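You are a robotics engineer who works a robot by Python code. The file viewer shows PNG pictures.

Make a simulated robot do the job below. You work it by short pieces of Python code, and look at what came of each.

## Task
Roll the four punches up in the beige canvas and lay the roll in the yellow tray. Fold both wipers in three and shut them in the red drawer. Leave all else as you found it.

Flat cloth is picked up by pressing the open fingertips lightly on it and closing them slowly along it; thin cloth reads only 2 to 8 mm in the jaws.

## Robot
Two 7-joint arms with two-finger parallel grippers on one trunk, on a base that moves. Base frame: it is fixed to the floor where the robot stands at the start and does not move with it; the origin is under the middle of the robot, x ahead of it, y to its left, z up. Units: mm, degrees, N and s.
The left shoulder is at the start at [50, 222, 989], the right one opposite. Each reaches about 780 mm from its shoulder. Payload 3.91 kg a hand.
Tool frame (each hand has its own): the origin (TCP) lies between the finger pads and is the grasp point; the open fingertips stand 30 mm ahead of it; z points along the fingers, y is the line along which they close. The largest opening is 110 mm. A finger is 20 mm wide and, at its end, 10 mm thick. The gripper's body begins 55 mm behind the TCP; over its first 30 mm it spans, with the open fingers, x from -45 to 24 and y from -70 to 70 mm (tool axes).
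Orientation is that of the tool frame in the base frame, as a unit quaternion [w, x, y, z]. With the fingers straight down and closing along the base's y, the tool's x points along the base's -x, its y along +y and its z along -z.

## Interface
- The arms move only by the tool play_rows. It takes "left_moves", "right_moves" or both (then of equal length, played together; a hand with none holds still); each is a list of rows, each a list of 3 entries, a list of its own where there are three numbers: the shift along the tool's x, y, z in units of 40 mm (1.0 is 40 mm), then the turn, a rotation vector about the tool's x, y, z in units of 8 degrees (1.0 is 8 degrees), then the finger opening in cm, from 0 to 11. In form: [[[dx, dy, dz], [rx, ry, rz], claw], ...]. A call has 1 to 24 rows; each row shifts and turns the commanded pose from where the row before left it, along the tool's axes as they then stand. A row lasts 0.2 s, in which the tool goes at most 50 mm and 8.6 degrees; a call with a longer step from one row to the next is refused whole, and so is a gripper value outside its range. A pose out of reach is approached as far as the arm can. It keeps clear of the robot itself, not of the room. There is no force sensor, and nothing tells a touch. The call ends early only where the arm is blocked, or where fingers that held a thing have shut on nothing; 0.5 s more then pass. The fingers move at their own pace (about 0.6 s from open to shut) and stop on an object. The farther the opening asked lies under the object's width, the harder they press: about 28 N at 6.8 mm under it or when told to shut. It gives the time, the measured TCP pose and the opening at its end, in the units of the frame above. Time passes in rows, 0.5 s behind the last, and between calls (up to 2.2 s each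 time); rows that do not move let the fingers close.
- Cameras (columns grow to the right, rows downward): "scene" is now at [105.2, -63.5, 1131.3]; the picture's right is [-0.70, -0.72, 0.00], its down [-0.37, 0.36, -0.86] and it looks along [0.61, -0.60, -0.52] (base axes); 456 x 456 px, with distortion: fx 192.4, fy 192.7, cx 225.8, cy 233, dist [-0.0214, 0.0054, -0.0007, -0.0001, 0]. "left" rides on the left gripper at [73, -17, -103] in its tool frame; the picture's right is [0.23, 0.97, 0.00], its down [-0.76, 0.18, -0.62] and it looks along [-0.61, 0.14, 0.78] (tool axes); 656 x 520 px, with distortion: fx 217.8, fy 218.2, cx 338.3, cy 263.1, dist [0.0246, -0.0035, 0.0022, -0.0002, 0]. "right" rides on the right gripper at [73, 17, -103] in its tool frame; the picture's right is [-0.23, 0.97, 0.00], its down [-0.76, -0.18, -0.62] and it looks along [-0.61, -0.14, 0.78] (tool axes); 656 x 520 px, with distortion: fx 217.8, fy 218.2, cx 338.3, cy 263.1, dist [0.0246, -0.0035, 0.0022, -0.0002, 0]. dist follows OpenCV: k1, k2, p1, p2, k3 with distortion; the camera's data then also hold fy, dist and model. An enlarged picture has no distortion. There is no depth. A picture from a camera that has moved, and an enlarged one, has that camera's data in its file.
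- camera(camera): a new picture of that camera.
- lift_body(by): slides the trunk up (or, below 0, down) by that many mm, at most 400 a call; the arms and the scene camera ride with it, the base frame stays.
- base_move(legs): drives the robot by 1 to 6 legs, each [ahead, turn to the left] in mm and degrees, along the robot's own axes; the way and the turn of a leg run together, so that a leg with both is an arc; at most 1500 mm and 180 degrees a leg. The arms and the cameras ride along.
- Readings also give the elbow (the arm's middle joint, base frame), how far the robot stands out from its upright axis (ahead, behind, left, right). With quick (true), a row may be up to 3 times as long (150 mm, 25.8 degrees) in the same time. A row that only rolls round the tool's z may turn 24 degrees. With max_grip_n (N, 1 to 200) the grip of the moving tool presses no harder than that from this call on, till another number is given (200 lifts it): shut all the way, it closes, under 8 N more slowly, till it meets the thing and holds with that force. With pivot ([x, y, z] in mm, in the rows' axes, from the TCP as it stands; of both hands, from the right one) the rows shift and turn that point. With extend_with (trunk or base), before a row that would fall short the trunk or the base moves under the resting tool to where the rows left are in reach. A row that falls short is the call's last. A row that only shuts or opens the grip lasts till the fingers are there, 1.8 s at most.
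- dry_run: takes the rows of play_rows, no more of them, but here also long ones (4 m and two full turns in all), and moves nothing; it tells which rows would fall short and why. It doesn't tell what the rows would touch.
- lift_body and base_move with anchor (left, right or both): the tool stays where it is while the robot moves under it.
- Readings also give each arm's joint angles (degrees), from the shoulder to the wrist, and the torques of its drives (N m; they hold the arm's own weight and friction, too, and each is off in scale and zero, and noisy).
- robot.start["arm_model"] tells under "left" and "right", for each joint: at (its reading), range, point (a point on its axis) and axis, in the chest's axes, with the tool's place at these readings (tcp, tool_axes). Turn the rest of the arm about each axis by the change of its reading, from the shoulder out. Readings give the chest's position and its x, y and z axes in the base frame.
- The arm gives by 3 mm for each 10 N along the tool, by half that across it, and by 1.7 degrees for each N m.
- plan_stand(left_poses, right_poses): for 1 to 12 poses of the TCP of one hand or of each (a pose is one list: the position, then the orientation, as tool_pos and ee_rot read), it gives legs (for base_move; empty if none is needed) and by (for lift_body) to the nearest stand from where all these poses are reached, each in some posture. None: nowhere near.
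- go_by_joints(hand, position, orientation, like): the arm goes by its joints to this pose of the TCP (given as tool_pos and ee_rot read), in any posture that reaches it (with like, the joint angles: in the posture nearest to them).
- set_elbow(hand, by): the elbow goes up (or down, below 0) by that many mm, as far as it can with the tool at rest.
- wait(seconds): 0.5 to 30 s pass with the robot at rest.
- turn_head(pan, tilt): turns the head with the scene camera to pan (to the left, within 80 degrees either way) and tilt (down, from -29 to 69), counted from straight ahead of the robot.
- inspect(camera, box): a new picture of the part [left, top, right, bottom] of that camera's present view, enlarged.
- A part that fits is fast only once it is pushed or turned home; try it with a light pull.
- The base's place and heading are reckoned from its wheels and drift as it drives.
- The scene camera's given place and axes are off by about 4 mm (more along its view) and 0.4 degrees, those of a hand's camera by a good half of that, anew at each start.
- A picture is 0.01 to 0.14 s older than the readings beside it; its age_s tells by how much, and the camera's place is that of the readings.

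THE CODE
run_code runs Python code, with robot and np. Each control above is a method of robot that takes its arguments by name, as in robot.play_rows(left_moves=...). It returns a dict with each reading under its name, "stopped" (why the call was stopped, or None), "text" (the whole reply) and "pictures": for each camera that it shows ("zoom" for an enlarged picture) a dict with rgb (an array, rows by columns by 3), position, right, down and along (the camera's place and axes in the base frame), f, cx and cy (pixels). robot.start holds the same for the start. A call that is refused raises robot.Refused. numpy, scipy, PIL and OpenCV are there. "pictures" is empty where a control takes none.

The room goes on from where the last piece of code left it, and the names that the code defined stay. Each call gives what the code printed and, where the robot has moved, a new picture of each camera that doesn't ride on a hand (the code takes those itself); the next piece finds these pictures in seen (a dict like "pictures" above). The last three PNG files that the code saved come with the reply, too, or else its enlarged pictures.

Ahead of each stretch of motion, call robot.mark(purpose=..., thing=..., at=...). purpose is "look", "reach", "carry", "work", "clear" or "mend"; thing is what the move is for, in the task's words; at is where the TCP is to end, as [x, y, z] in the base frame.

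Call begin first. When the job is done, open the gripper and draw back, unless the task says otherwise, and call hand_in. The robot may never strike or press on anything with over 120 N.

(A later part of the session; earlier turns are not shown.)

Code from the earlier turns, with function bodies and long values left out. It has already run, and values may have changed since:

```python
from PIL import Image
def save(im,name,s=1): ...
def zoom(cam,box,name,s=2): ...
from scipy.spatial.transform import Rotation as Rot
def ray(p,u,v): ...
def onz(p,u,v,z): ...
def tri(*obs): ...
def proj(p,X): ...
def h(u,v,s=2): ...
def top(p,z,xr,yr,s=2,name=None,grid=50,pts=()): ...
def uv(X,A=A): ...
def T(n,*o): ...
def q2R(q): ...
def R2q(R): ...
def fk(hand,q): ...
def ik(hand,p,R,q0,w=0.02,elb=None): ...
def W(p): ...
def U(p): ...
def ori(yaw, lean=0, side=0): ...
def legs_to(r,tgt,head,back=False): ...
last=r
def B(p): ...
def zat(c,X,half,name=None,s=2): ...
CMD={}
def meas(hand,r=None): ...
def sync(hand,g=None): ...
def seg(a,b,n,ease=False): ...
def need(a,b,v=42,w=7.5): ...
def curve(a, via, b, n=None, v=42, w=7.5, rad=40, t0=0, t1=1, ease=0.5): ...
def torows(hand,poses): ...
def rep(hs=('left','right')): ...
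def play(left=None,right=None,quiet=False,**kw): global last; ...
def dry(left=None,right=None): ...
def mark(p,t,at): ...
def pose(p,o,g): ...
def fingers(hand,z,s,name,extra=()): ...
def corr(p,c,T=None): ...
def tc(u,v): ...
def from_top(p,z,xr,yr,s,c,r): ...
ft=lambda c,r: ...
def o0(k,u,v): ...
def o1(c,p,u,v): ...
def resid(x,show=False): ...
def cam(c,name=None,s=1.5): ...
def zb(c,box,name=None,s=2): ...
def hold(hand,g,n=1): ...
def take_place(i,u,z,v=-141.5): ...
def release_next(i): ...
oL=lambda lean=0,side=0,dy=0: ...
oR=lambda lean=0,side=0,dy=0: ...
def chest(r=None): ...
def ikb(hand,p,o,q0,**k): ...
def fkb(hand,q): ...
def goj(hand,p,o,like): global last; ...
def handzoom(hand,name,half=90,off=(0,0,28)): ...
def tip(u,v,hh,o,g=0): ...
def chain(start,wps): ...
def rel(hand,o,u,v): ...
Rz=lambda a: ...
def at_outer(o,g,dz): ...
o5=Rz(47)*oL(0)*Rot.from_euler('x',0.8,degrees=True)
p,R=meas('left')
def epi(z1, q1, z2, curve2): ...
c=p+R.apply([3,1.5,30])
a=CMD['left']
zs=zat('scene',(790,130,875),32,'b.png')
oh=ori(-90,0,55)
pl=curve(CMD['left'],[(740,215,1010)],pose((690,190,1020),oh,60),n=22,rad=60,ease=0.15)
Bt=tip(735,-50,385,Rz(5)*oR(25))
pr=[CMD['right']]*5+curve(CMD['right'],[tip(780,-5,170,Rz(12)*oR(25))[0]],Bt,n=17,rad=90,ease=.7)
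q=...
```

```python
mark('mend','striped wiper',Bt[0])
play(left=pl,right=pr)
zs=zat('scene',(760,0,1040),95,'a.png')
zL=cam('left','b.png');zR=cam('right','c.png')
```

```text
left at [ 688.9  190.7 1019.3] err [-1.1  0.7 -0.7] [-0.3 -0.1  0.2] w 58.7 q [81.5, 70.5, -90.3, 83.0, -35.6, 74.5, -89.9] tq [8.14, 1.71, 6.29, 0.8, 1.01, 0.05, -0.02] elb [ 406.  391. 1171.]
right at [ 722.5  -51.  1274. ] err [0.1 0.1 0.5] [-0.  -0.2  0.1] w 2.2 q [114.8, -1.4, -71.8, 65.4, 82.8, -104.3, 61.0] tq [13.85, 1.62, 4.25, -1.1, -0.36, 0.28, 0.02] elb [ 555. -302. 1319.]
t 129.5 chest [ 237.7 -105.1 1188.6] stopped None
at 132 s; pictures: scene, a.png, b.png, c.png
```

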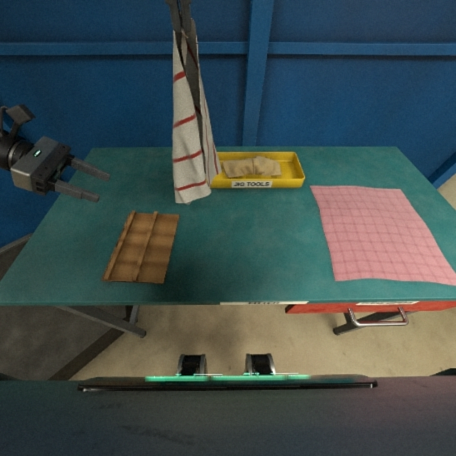

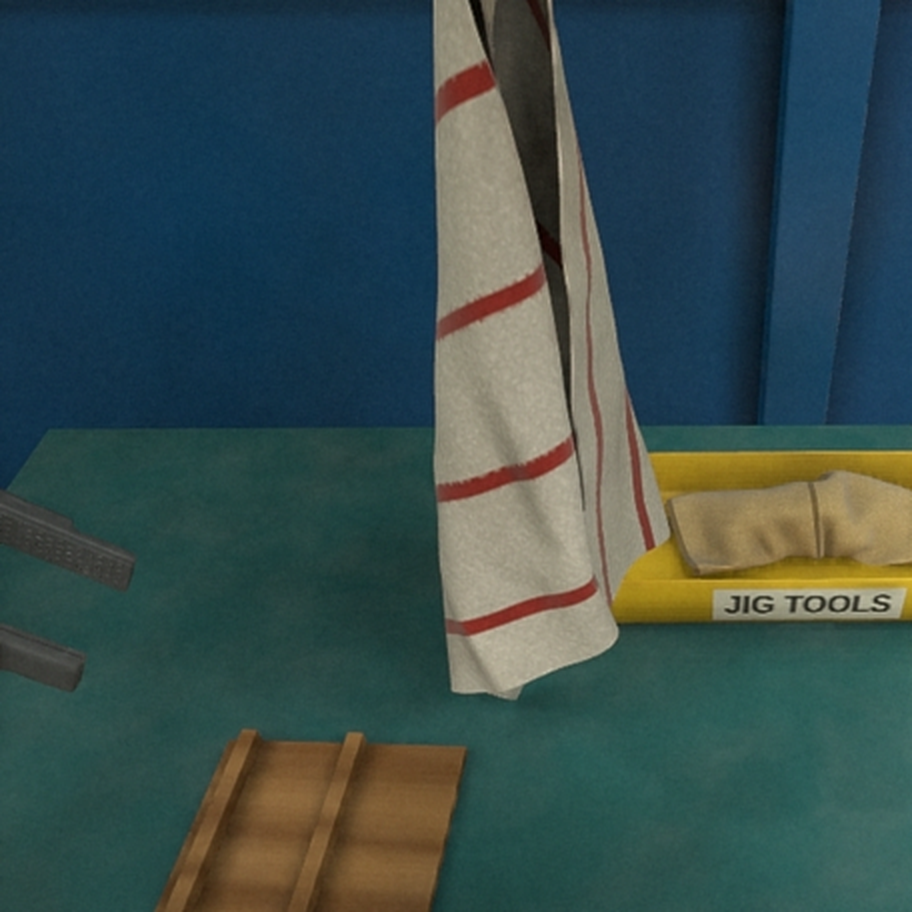

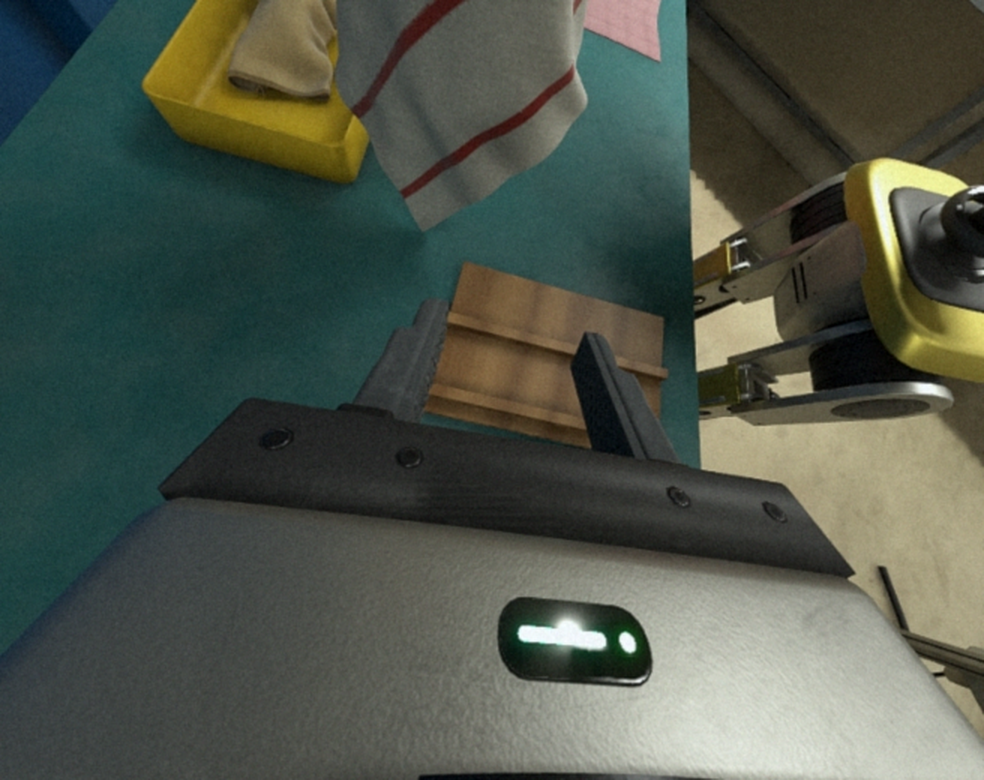

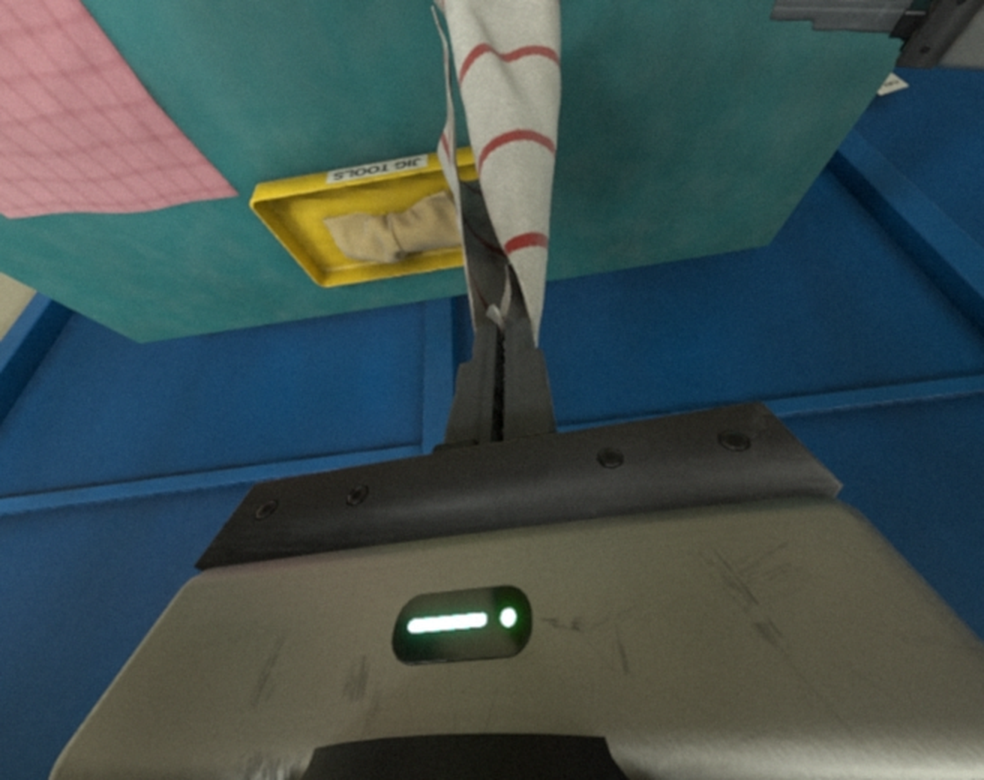

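```python
zs=zat('scene',(720,-40,950),38,'a.png')
zl=zb('left',[200,0,420,174],'b.png',1.5)
zr=zb('right',[260,0,400,111],'c.png',1.5)
```

```text
at 133 s; pictures: a.png, b.png, c.png
```

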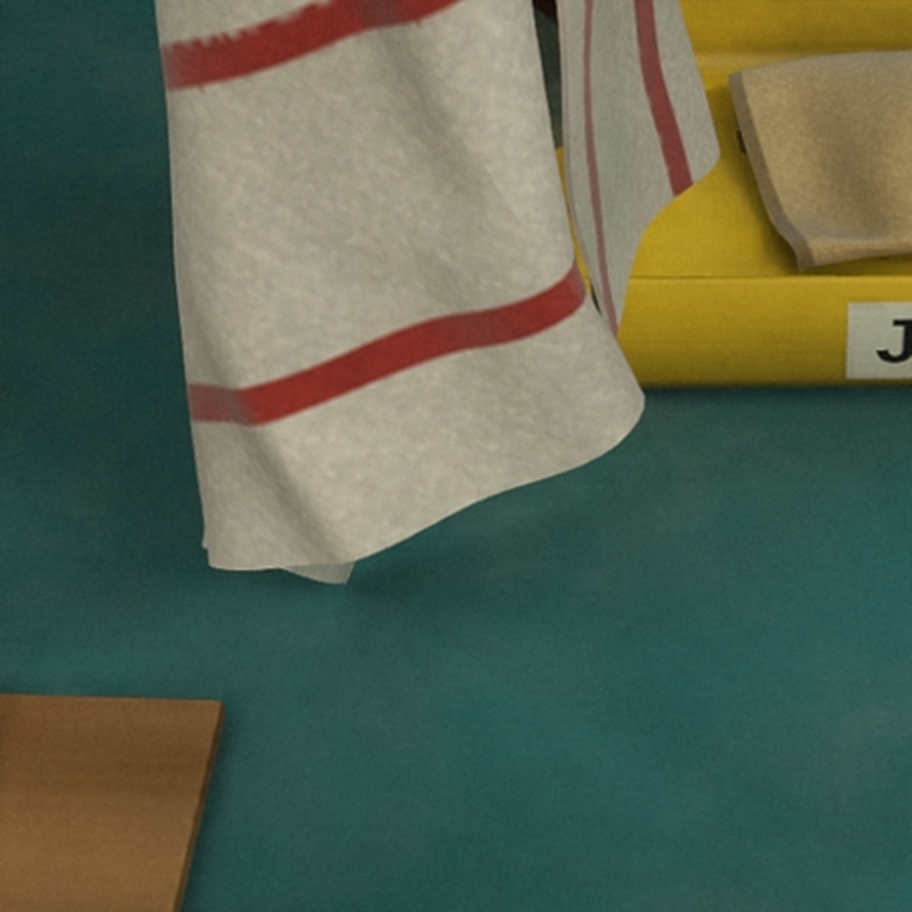

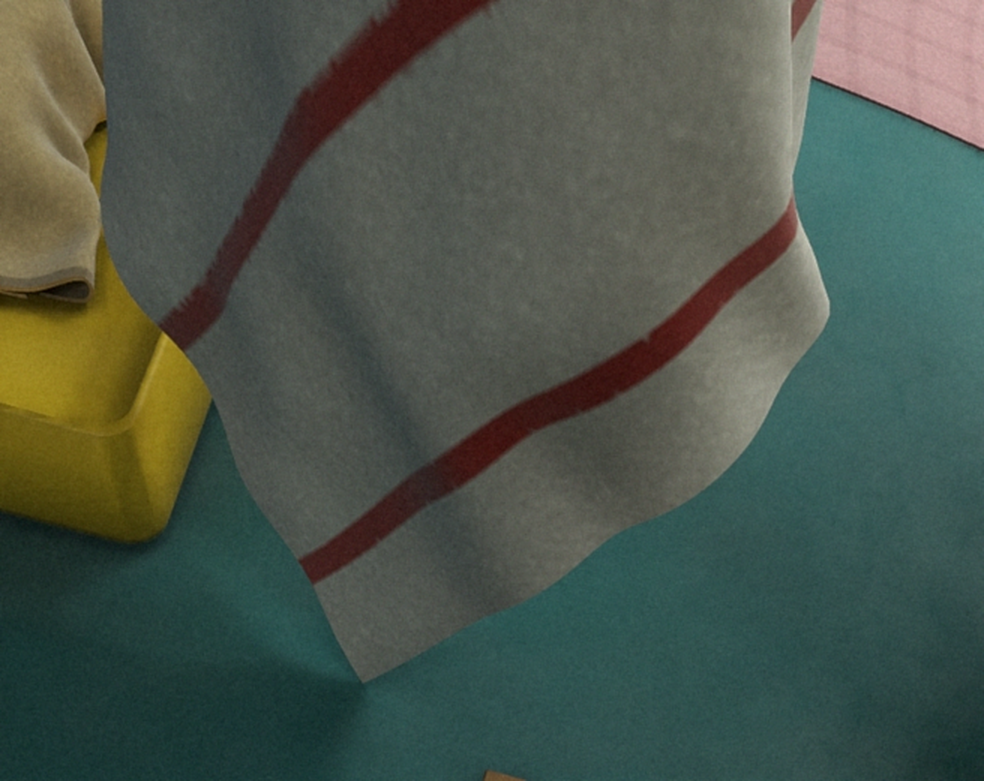

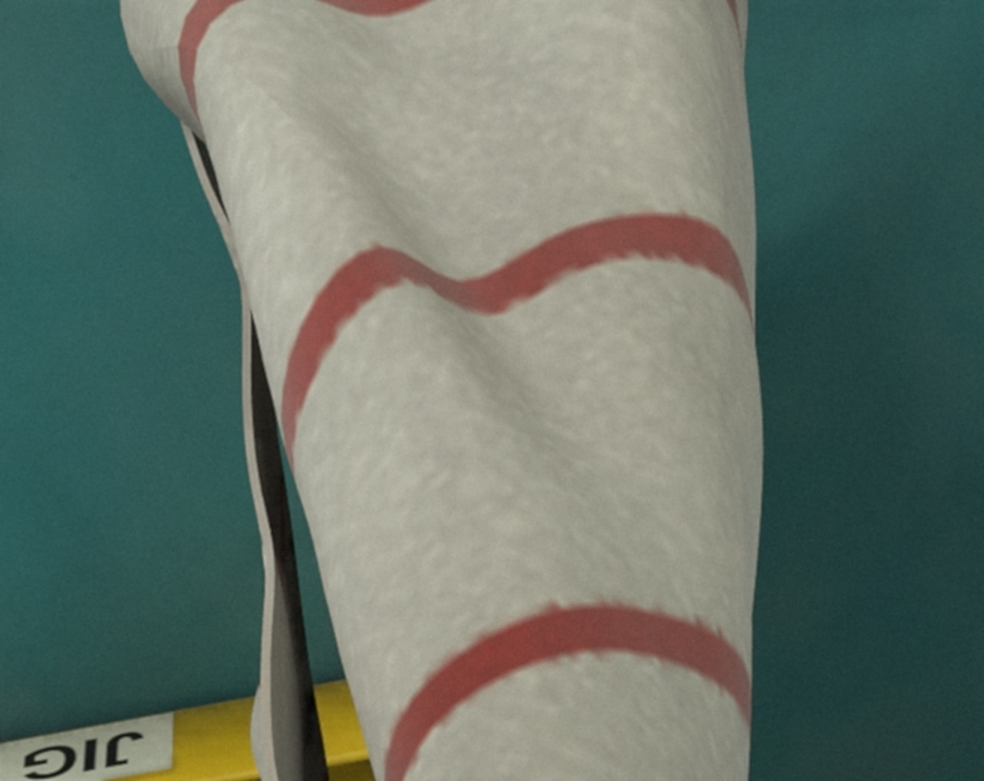

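```python
a=CMD['right']
pr=curve(a,[],[a[0]+[-5,0,25],a[1]*Rot.from_euler('z',102,degrees=True),0],n=15,ease=0.3)
oh=Rz(35)*ori(-90,0,68)
pl=curve(CMD['left'],[],pose((625,95,1025),oh,50),n=15)
print(max(np.linalg.norm(r_[1])*8 for r_ in torows('right',pr)))
dry(left=pl,right=pr)
print(ikb('left',pl[-1][0],oh,last['left_joint angles']),ikb('left',(700,-15,1000),oh,last['left_joint angles']))
```

```text
7.815466666666656
15 rows: every row is in reach
(array([ 75.5,  89.5, -96.9, 130.6, -44.4,  12.5, -63.8]), 0.0, array([ 71., 520.,  -8.])) (array([  37.3,   54.1,  -51.4,  118.9, -114.5,   28.7,   -4. ]), 0.1, array([ 173.,  454., -141.]))
at 133 s; pictures: scene
```

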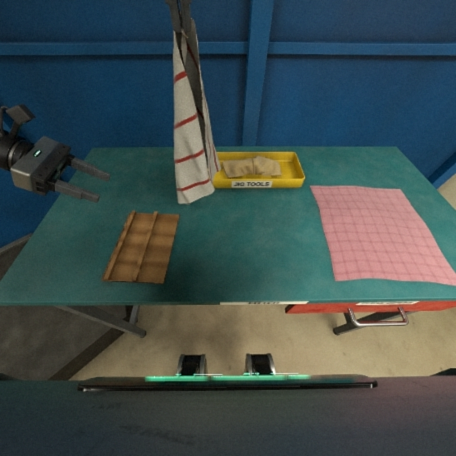

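```python
mark('mend','striped wiper',pr[-1][0])
play(right=pr+[pr[-1]]*3)
zs=zat('scene',(735,-40,1040),90,'a.png')
zl=zb('left',[180,0,480,238],'b.png',1.5)
zs2=zat('scene',(720,-30,970),38,'c.png')
```

```text
right at [ 717.1  -50.2 1299.6] err [-0.3  0.9  1.1] [-0.1 -0.1  0.1] w 2.2 q [118.8, -2.7, -72.6, 61.2, 86.0, -105.0, 161.1] tq [13.62, 2.62, 4.23, -1.23, -0.3, 0.21, 0.04] elb [ 544. -295. 1338.]
t 137.2 chest [ 237.7 -105.1 1189.8] stopped None
at 139 s; pictures: scene, a.png, b.png, c.png
```

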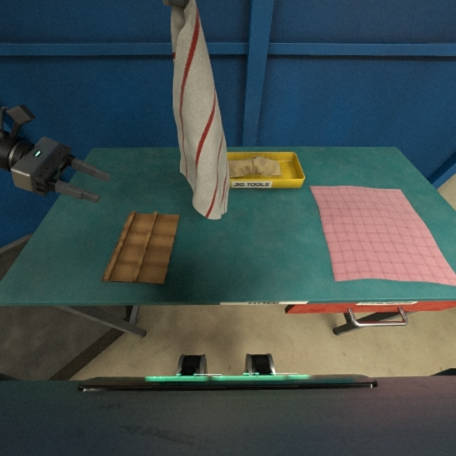

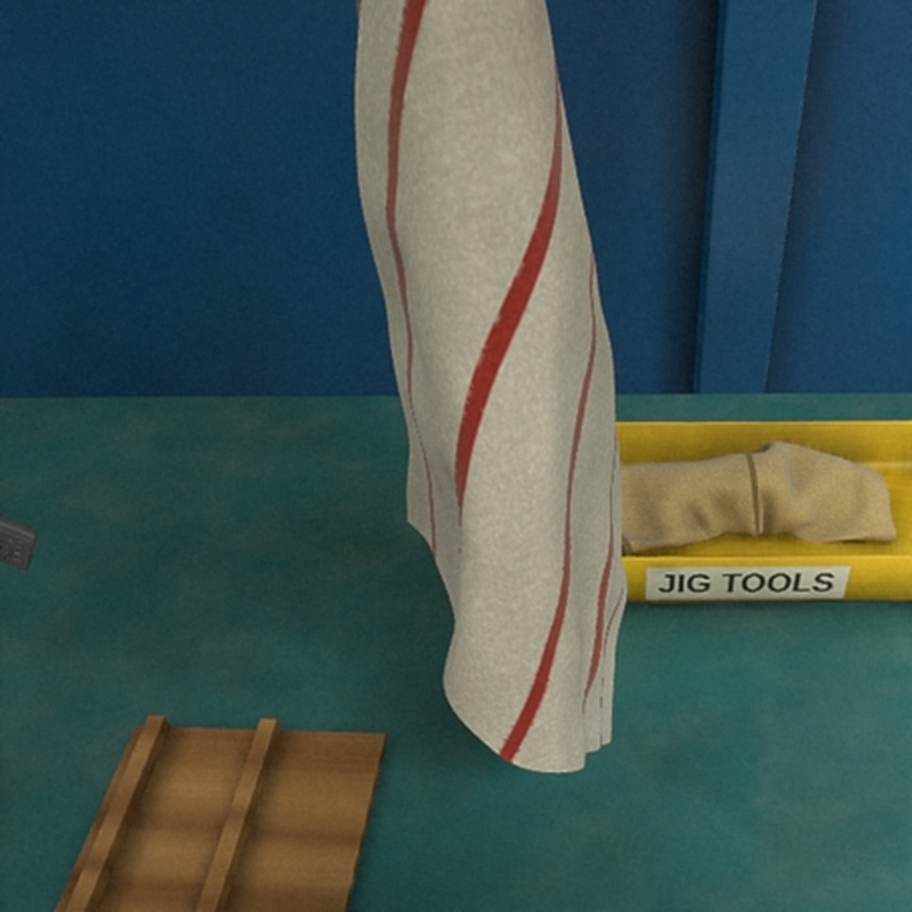

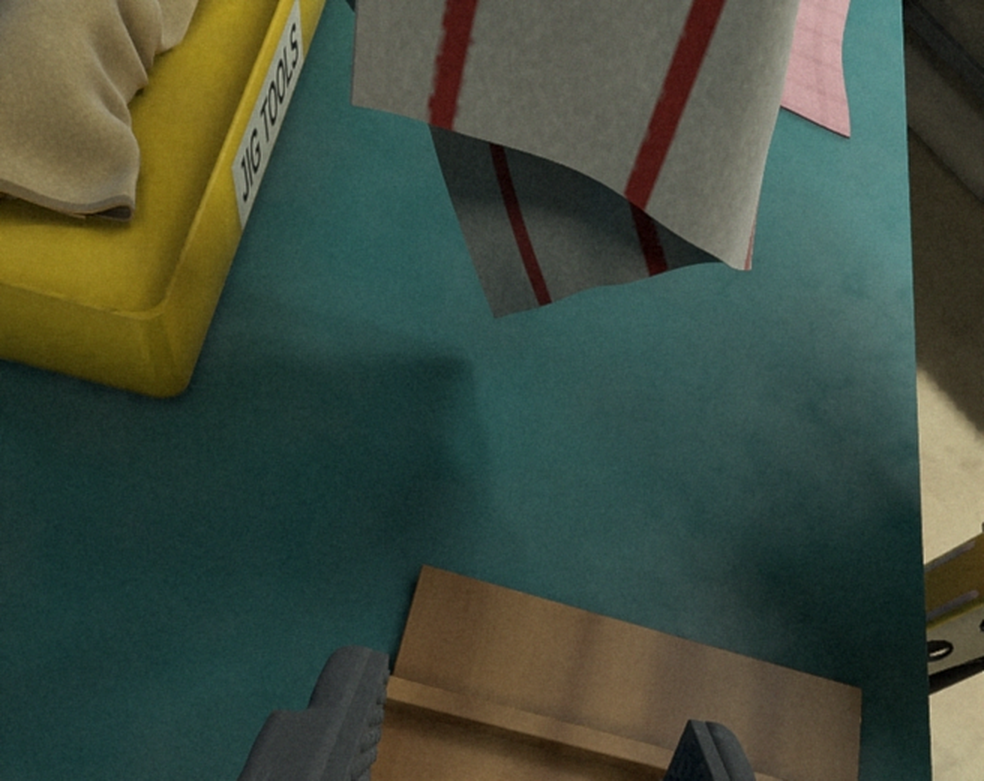

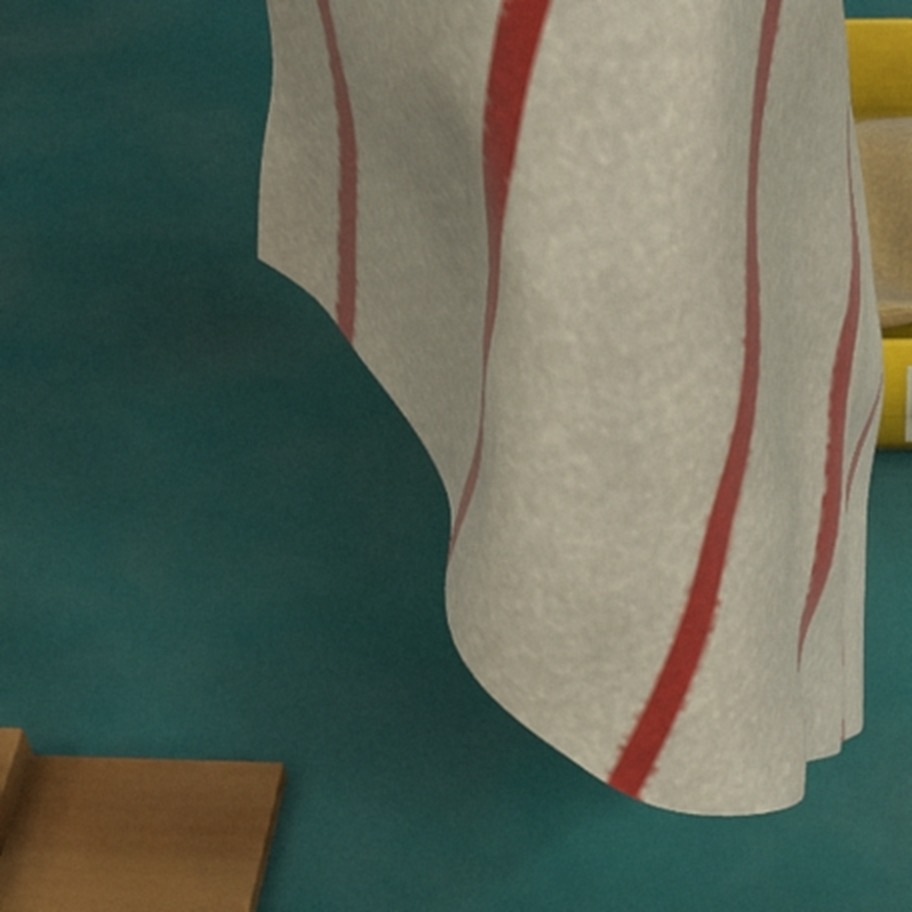

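```python
Cc,e=tri((zs2,*h(258,258)),(zl,*h(352,104,1.5)));print(Cc,e)
s1,e=tri((zs2,*h(347,333)),(zl,*h(441,126,1.5)));print(s1,e)
s2,e=tri((zs2,*h(453,545)),(zl,*h(635,202,1.5)));print(s2,e)
s3,e=tri((zs2,*h(627,790)),(zl,*h(748,269,1.5)));print(s3,e)
p,R=meas('right');tp=p+R.apply([0,0,30]);print(tp,np.linalg.norm(tp-Cc))
print(onz(zl,*h(494,318,1.5),885))
Lf=cam('left','a.png')
```

```text
[ 754.1    7.6 1001.1] [5.7, 5.7]
[735.2 -11.2 994.1] [3.4, 3.4]
[679.  -34.3 982.6] [1.7, 1.7]
[631.6 -65.8 959.3] [6.2, 6.2]
[ 729.79322344  -49.11051121 1272.4334364 ] 278.26019330784266
[717.12288954 -97.89441687 885.        ]
at 142 s; pictures: a.png
```

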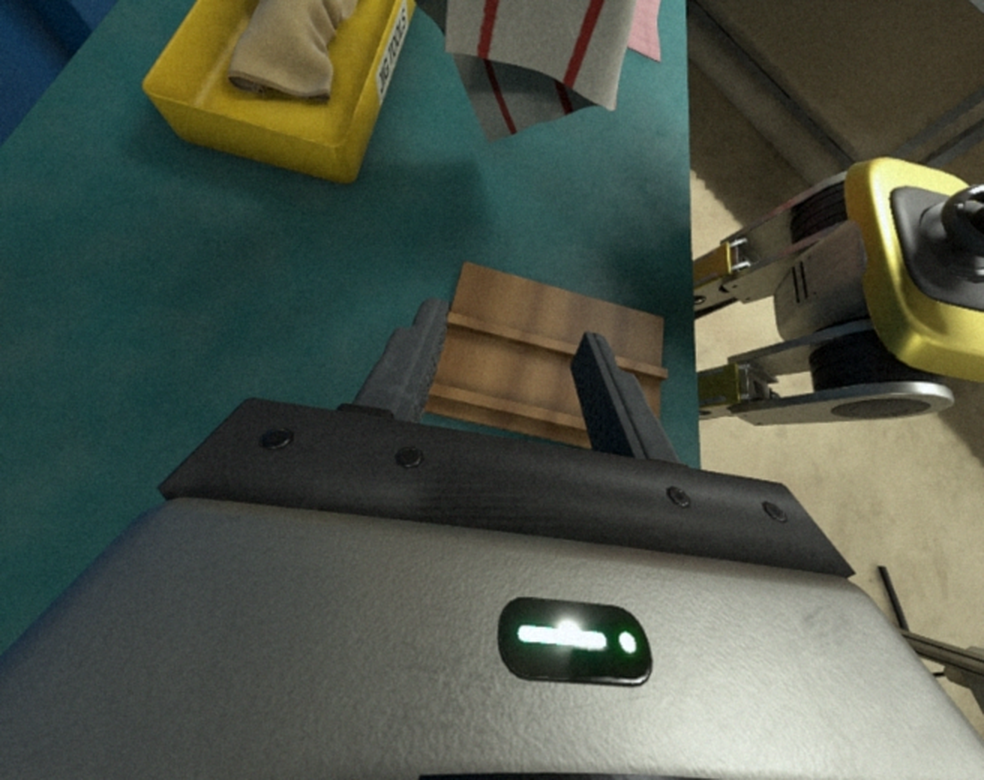

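```python
last=robot.wait(seconds=4)
zs2=zat('scene',(720,-30,980),45,'a.png')
zl=zb('left',[180,0,480,238],'b.png',1.5)
zl2=zb('left',[180,0,480,238])
print(np.abs(zl['rgb'].astype(float)-zl2['rgb']).mean())
```

```text
5.550552603654635
at 147 s; pictures: scene, a.png, b.png
```

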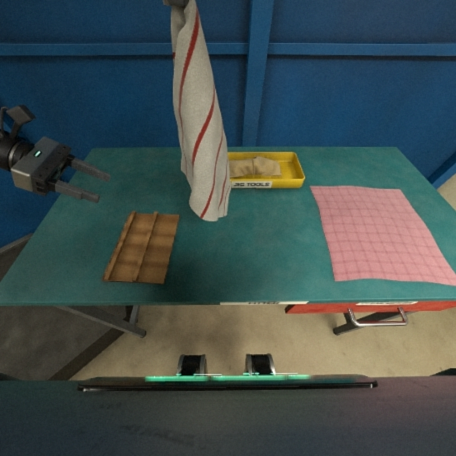

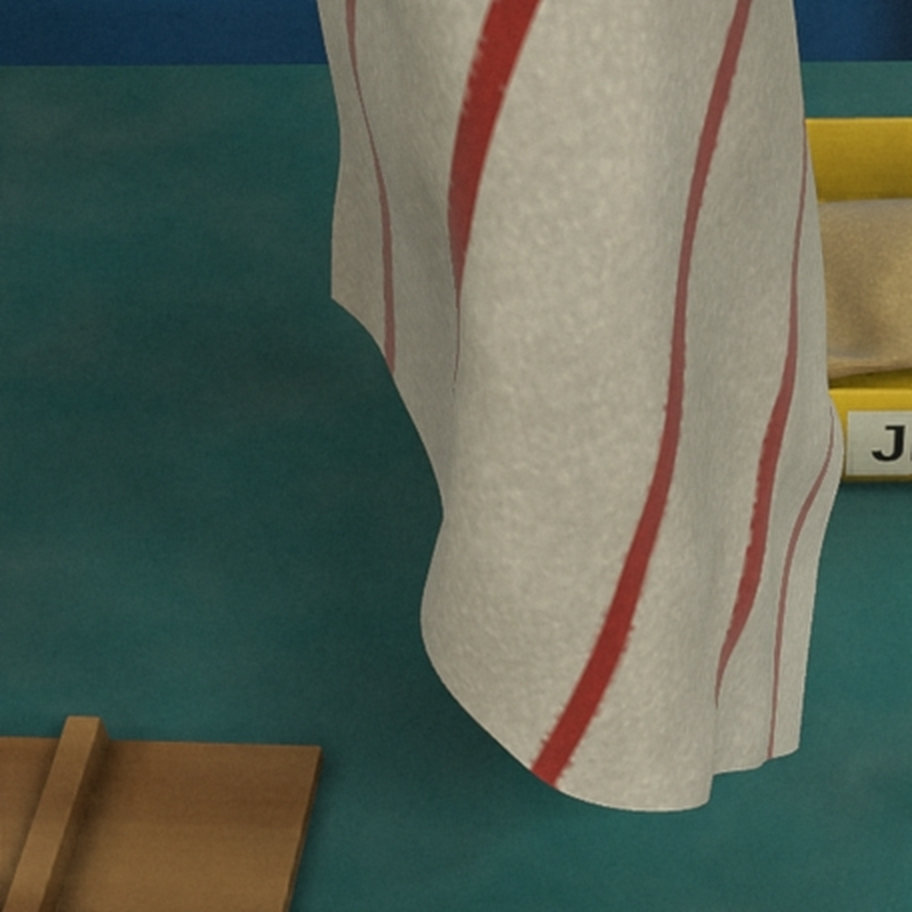

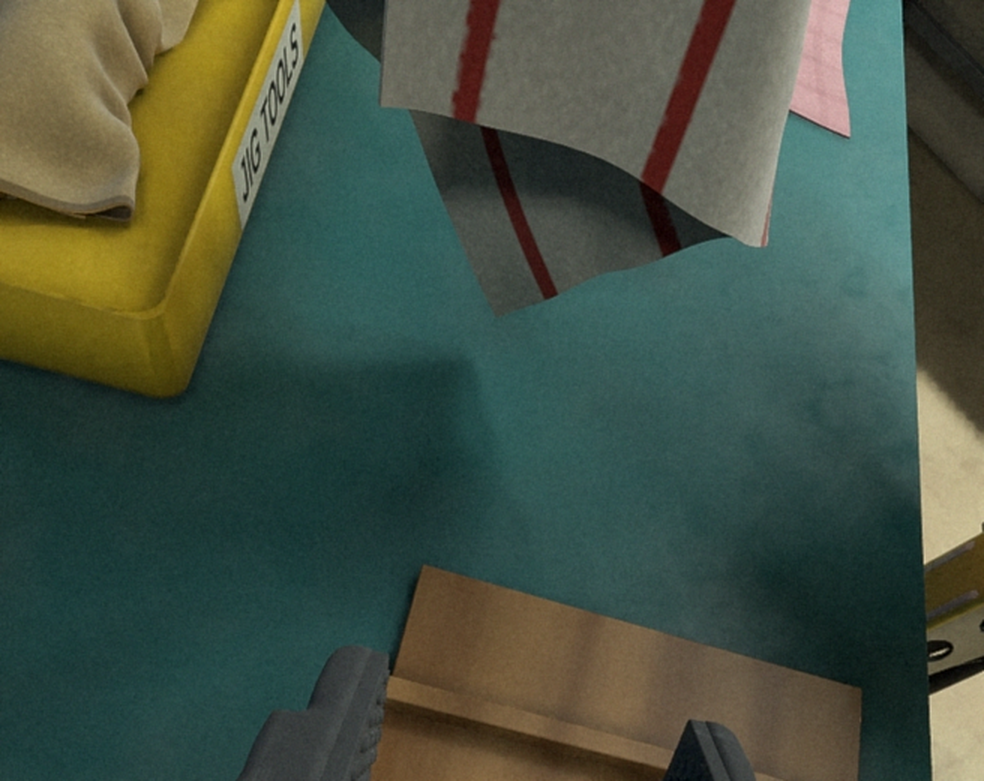

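```python
a=CMD['right'];tp=a[0]+a[1].apply([0,0,30])
o2=Rz(55)*a[1]
pr=curve(a,[],[tp+[0,0,-26]-o2.apply([0,0,30]),o2,0],n=14,ease=1.0)
oh=ori(-90,0,78)
pl=curve(CMD['left'],[],pose((699,110,1000),oh,56),n=12)
dry(left=pl,right=pr)
mark('mend','striped wiper',(699,10,990))
play(left=pl,right=pr+[pr[-1]]*4)
zs2=zat('scene',(700,10,980),45,'a.png')
zl=zb('left',[180,0,480,238],'b.png',1.5)
```

```text
14 rows: every row is in reach
left at [698.5 110.6 999.6] err [-0.5  0.6 -0.4] [ 0.1  0.2 -0.1] w 55.8 q [66.4, 62.1, -84.9, 80.7, -14.8, 68.0, -103.7] tq [9.52, 3.7, 5.49, 1.09, 0.94, 0.22, 0.03] elb [ 434.  370. 1128.]
right at [ 723.3  -60.6 1273.4] err [-0.3  0.4  0.9] [-0.  -0.1 -0.1] w 2.2 q [108.0, 6.3, -63.9, 66.5, 94.3, -97.5, 107.4] tq [14.91, 0.32, 4.72, -0.16, 0.0, 0.48, -0.02] elb [ 568. -343. 1289.]
t 150.4 chest [ 237.8 -105.1 1188.9] stopped None
at 151 s; pictures: scene, a.png, b.png
```

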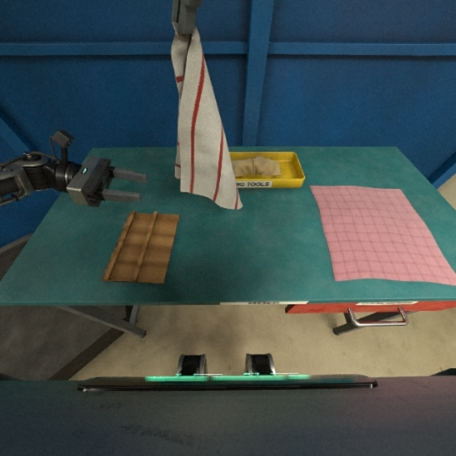

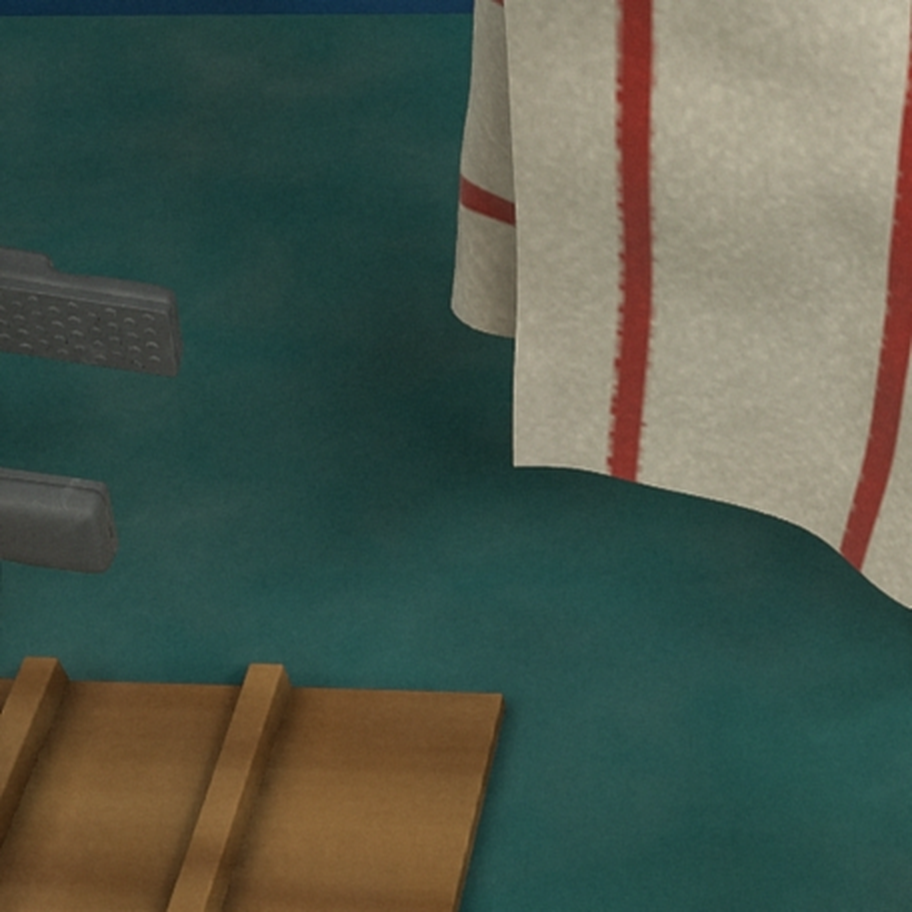

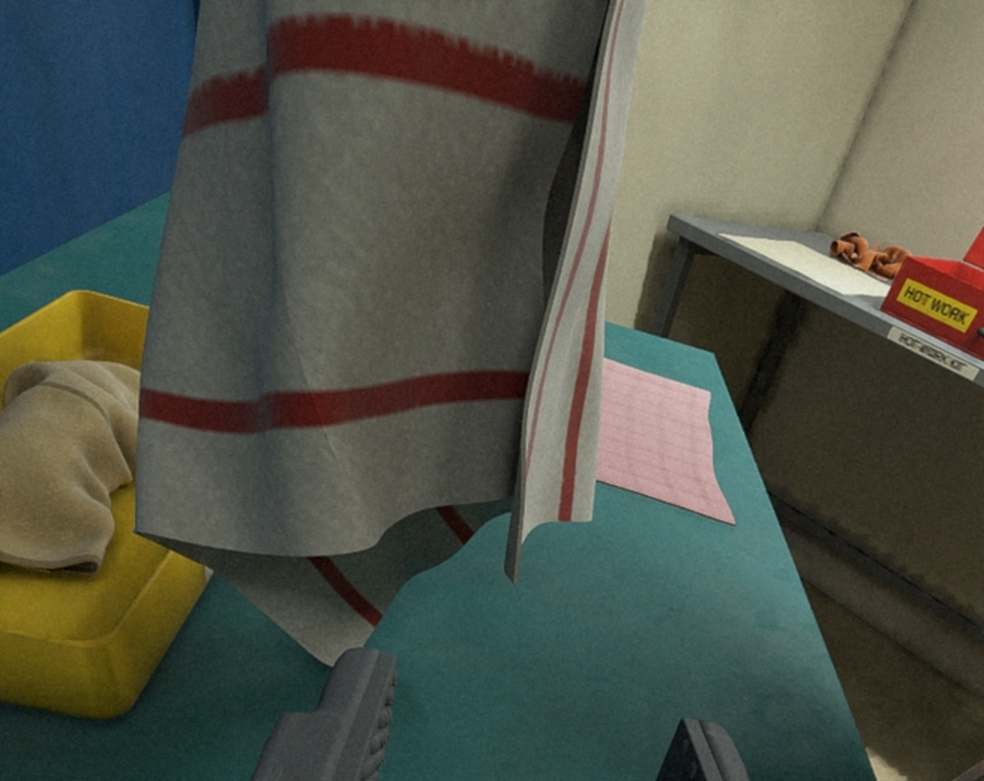

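```python
print('C',tri((zs2,*h(514,465)),(zl,*h(514,582,1.5))))
print('s1',tri((zs2,*h(622,477)),(zl,*h(523,541,1.5))))
print('s2',tri((zs2,*h(851,560)),(zl,*h(565,521,1.5))))
cv=[h(*q,1.5) for q in [(135,532),(190,545),(250,553),(310,556),(365,550),(385,530),(410,515),(450,505),(510,498)]]
for q in [(452,308),(470,327),(495,335),(514,337)]: print(q,epi(zs2,h(*q),zl,cv))
for q in [(365,550),(410,515),(450,505),(505,498)]: print(q,[onz(zl,*h(*q,1.5),zz).round() for zz in (965,975)])
zr=zb('right',[200,0,500,238],'c.png',1.5)
zs3=zat('scene',(700,10,980),45,'a.png')
```

```text
C (array([702.8,  -1.3, 977.6]), [0.8, 0.8])
s1 (array([700.6, -27.3, 976.5]), [1.6, 1.6])
s2 (array([684. , -81. , 962.8]), [0.0, 0.0])
(452, 308) (array([749.4,  18.5, 986. ]), 0.1)
(470, 327) (array([724.7,   7.8, 999.8]), 0.0)
(495, 335) (array([724.9,   2.4, 997.3]), 0.0)
(514, 337) (array([ 7.285e+02, -9.000e-01,  9.937e+02]), 0.0)
(365, 550) [array([749., -23., 965.]), array([747.,  -5., 975.])]
(410, 515) [array([739., -51., 965.]), array([738., -32., 975.])]
(450, 505) [array([727., -66., 965.]), array([726., -45., 975.])]
(505, 498) [array([708., -82., 965.]), array([709., -60., 975.])]
at 151 s; pictures: c.png, a.png
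```

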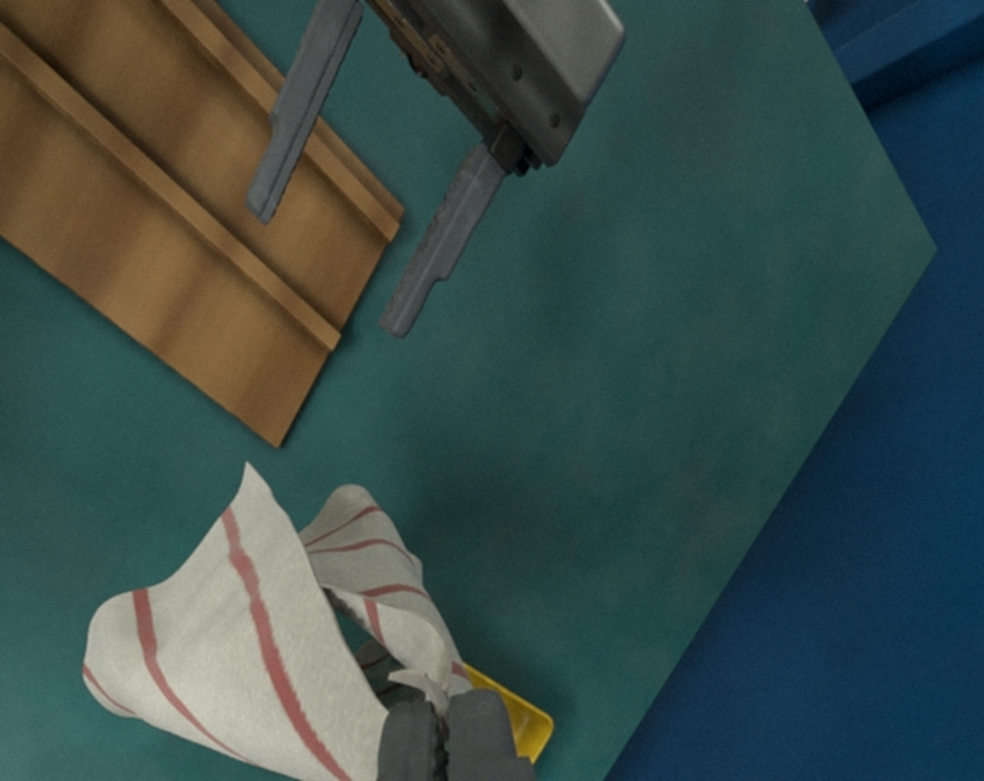

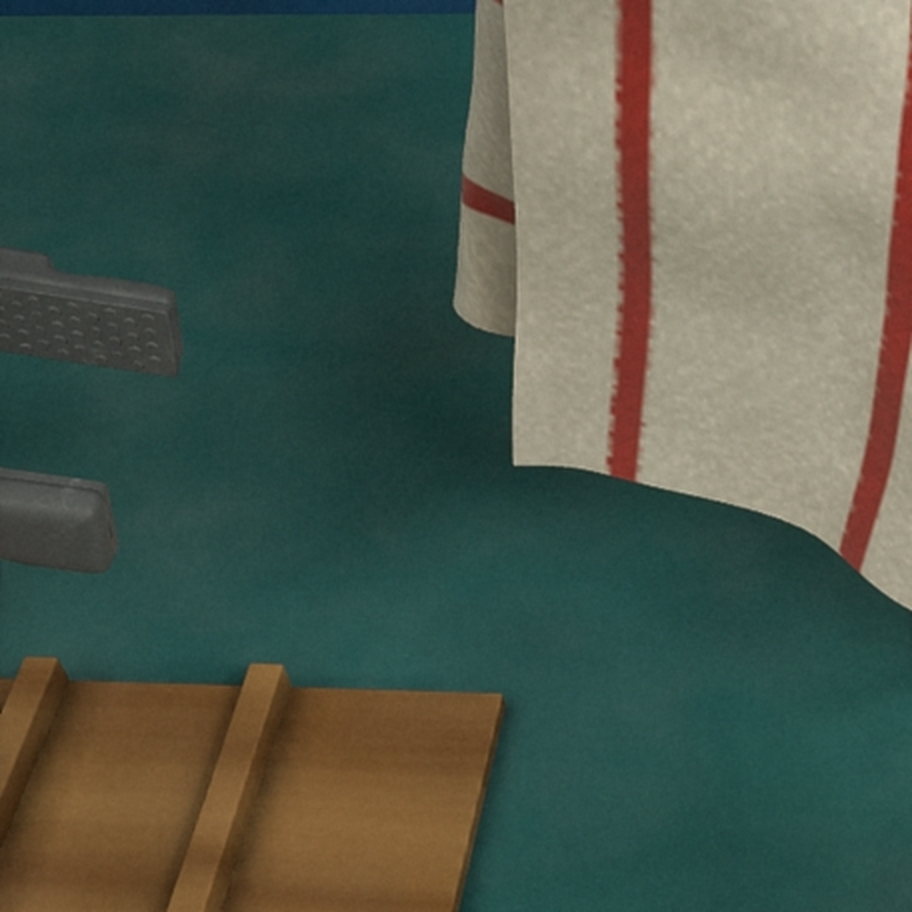

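```python
g=[np.array([702.5,-22,988.5])-oh.apply([0,0,30]),oh,28]
pl=curve(CMD['left'],[g[0]-oh.apply([0,0,45])],g,n=6,rad=25,t1=.6,ease=.8)
mark('reach','striped wiper',g[0])
play(left=pl,quiet=True)
zr=zb('right',[200,80,400,238],'c.png',1.5)
play(left=[[g[0],oh,w_] for w_ in (20,12,4,0)])
zs3=zat('scene',(700,0,985),30,'a.png')
handzoom('left','b.png',110);
```

```text
left at [702.    8.2 995.1] err [-0.5  0.9  0.4] [-0.   0.3  0.1] w 1.9 q [67.2, 53.3, -86.7, 88.2, -16.8, 52.0, -99.9] tq [10.12, 2.17, 6.03, 1.55, 0.85, 0.17, 0.0] elb [ 468.  343. 1115.]
t 153.5 chest [ 237.8 -105.1 1189.1] stopped None
at 154 s; pictures: scene, c.png, a.png, b.png
```

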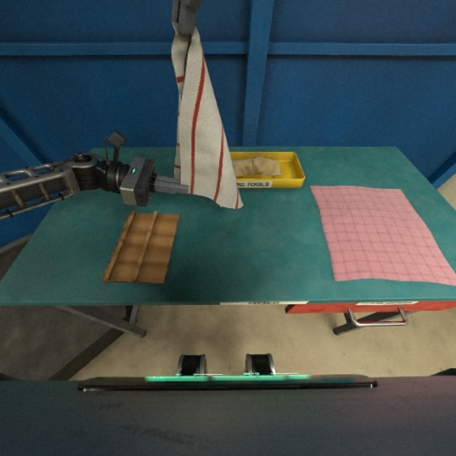

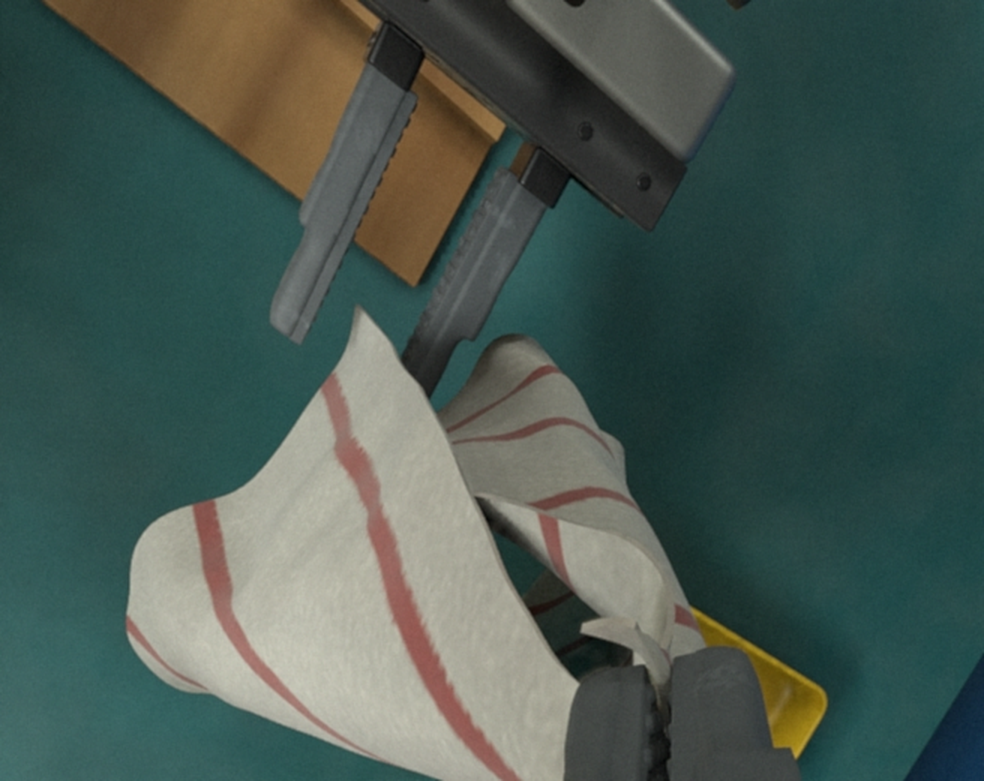

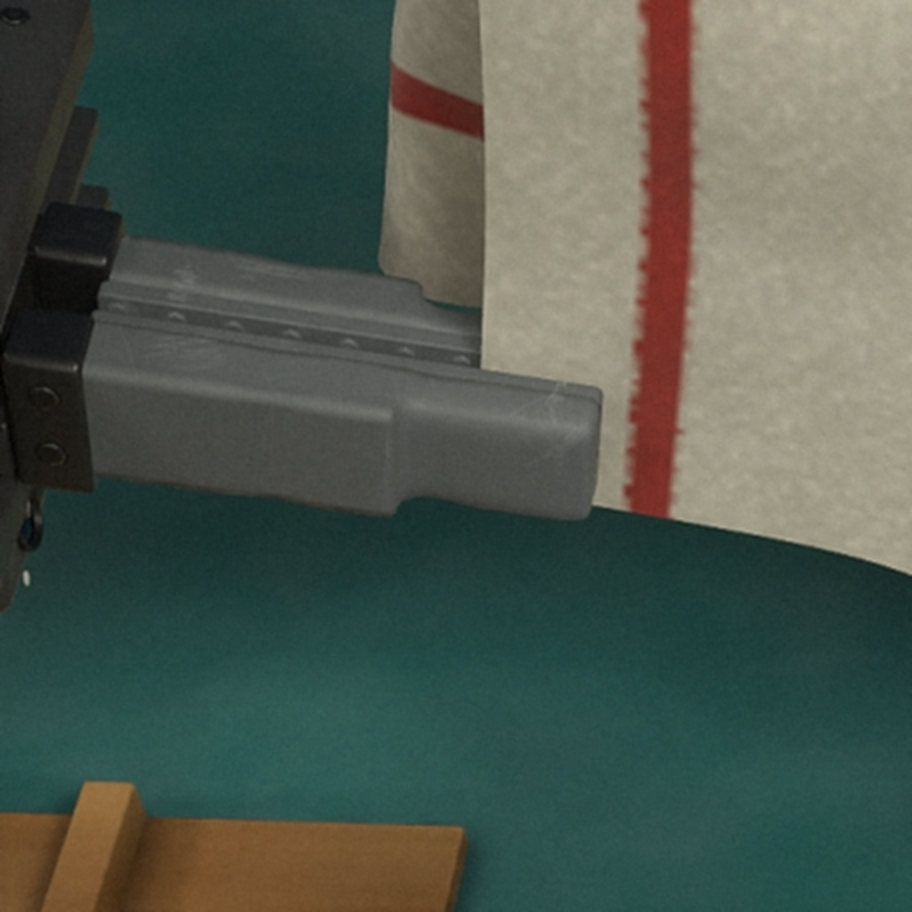

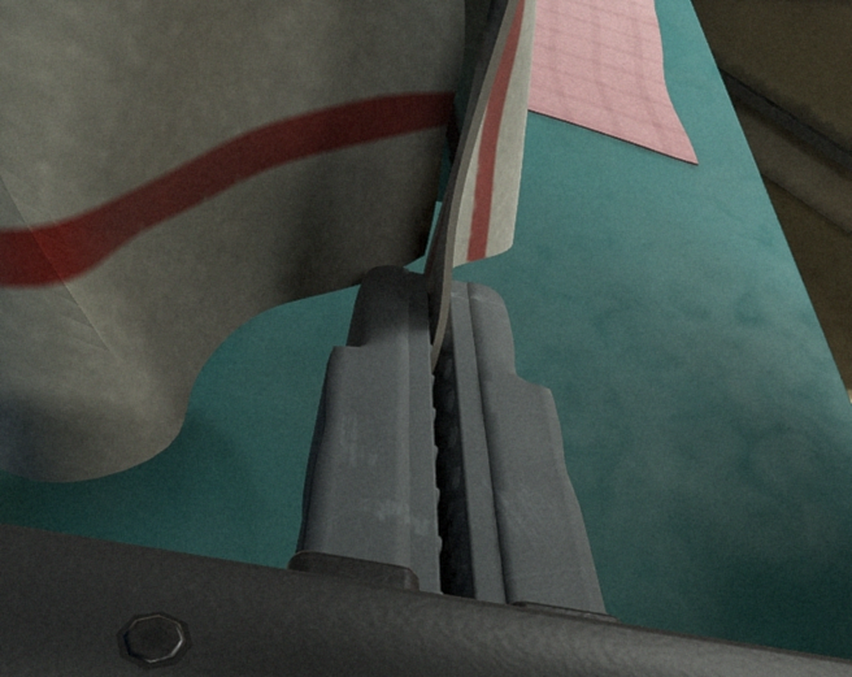

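```python
def tipz(u,v,z,o,g=0): return [np.array([u,v,z],float)-o.apply([0,0,30]),o,g]
for yaw,le,sd in [(40,10,-10),(30,10,-10),(30,0,-20),(20,0,-20),(20,0,0),(10,-10,-20)]:
    o=ori(yaw,le,sd);P=tipz(730,-285,1180,o)
    print(yaw,le,sd,ikb('right',P[0],o,last['right_joint angles']))
    pr=curve(CMD['right'],[],P,n=18,t0=.1,ease=.3)
    print(robot.dry_run(right_moves=torows('right',pr))['text'][:200])
```

```text
40 10 -10 (array([ 148. ,   29.5, -140.2,   86.7,  141.7,  -70.8,  172. ]), 0.0, array([ 204., -358.,  217.]))
every row is in reach
30 10 -10 (array([ 149.9,   25.6, -147. ,   83.9,  150.8,  -69.9,  172. ]), 12.7, array([ 201., -341.,  228.]))
right hand would fall short: row 18 (row 18: joint 3, 7 at its end (1 is at the shoulder); short by 10.0 mm and 5.0 degrees; another posture of the arm reaches the last pose; with extend_with the robo
30 0 -20 (array([ 141.9,   30.1, -140.4,   76. ,  154.3,  -79.1,  172. ]), 0.0, array([ 225., -360.,  198.]))
every row is in reach
20 0 -20 (array([ 142.9,   26.6, -147. ,   73. ,  162.1,  -79.7,  172. ]), 15.3, array([ 227., -346.,  206.]))
right hand would fall short: row 18 (row 18: joint 3, 7 at its end (1 is at the shoulder); short by 8.0 mm and 5.0 degrees; another posture of the arm reaches the last pose; with extend_with the robot
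20 0 0 (array([ 141.7,   15.4, -147. ,   66.4,  152.7,  -88.3,  172. ]), 33.9, array([ 243., -291.,  217.]))
right hand would fall short: row 16, 17, 18 (row 16: joint 3, 7 at its end (1 is at the shoulder); short by 6.0 mm and 4.0 degrees; another posture of the arm reaches the last pose; with extend_with t
10 -10 -20 (array([ 135.1,   20.7, -147. ,   58.2,  164. ,  -94.7,  172. ]), 34.4, array([ 261., -317.,  188.]))
right hand would fall short: row 17, 18 (row 17: joint 3, 5, 7 at its end (1 is at the shoulder); short by 13.0 mm and 9.0 degrees; another posture of the arm reaches the last pose; with extend_with t
at 154 s; pictures: scene
```

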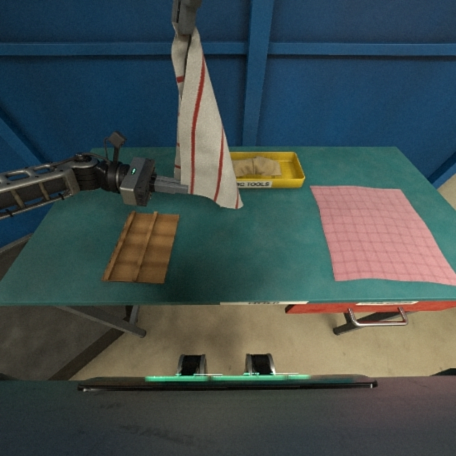

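```python
def onv(p,u,v,y):
    o,d=ray(p,u,v);return (o+d*(y-o[1])/d[1]).round()
vc=-105
# symmetric pairs (left leg, right leg) in the earlier left-hand picture
def sym(p,ql,qr):
    o1_,d1=ray(p,*h(*ql,1.5));o2_,d2=ray(p,*h(*qr,1.5))
    o2_=o2_.copy();d2=d2.copy();o2_[1]=2*vc-o2_[1];d2[1]*=-1
    A_=np.zeros((3,3));b=np.zeros(3)
    for o,d in((o1_,d1),(o2_,d2)):
        M=np.eye(3)-np.outer(d,d);A_+=M;b+=M@o
    X=np.linalg.solve(A_,b);return X.round(),round(float(np.linalg.norm(np.cross(X-o1_,d1))),1)
im=Image.fromarray(Lf['rgb']).crop((440,80,656,320)).resize((864,960),Image.LANCZOS);im.save('a.png')
print('thigh clamp',sym(Lf,(745,385),(737,255)))
print('pelvis corners',sym(Lf,(905,362),(855,168)))
print('hip',sym(Lf,(865,375),(818,210)))
print('thigh at table edge',sym(Lf,(701,395),(696,285)))
```

```text
thigh clamp (array([276.,  17., 722.]), 2.1)
pelvis corners (array([249.,  36., 882.]), 1.4)
hip (array([230.,  30., 829.]), 6.9)
thigh at table edge (array([285.,  12., 638.]), 0.2)
at 154 s; pictures: a.png
```

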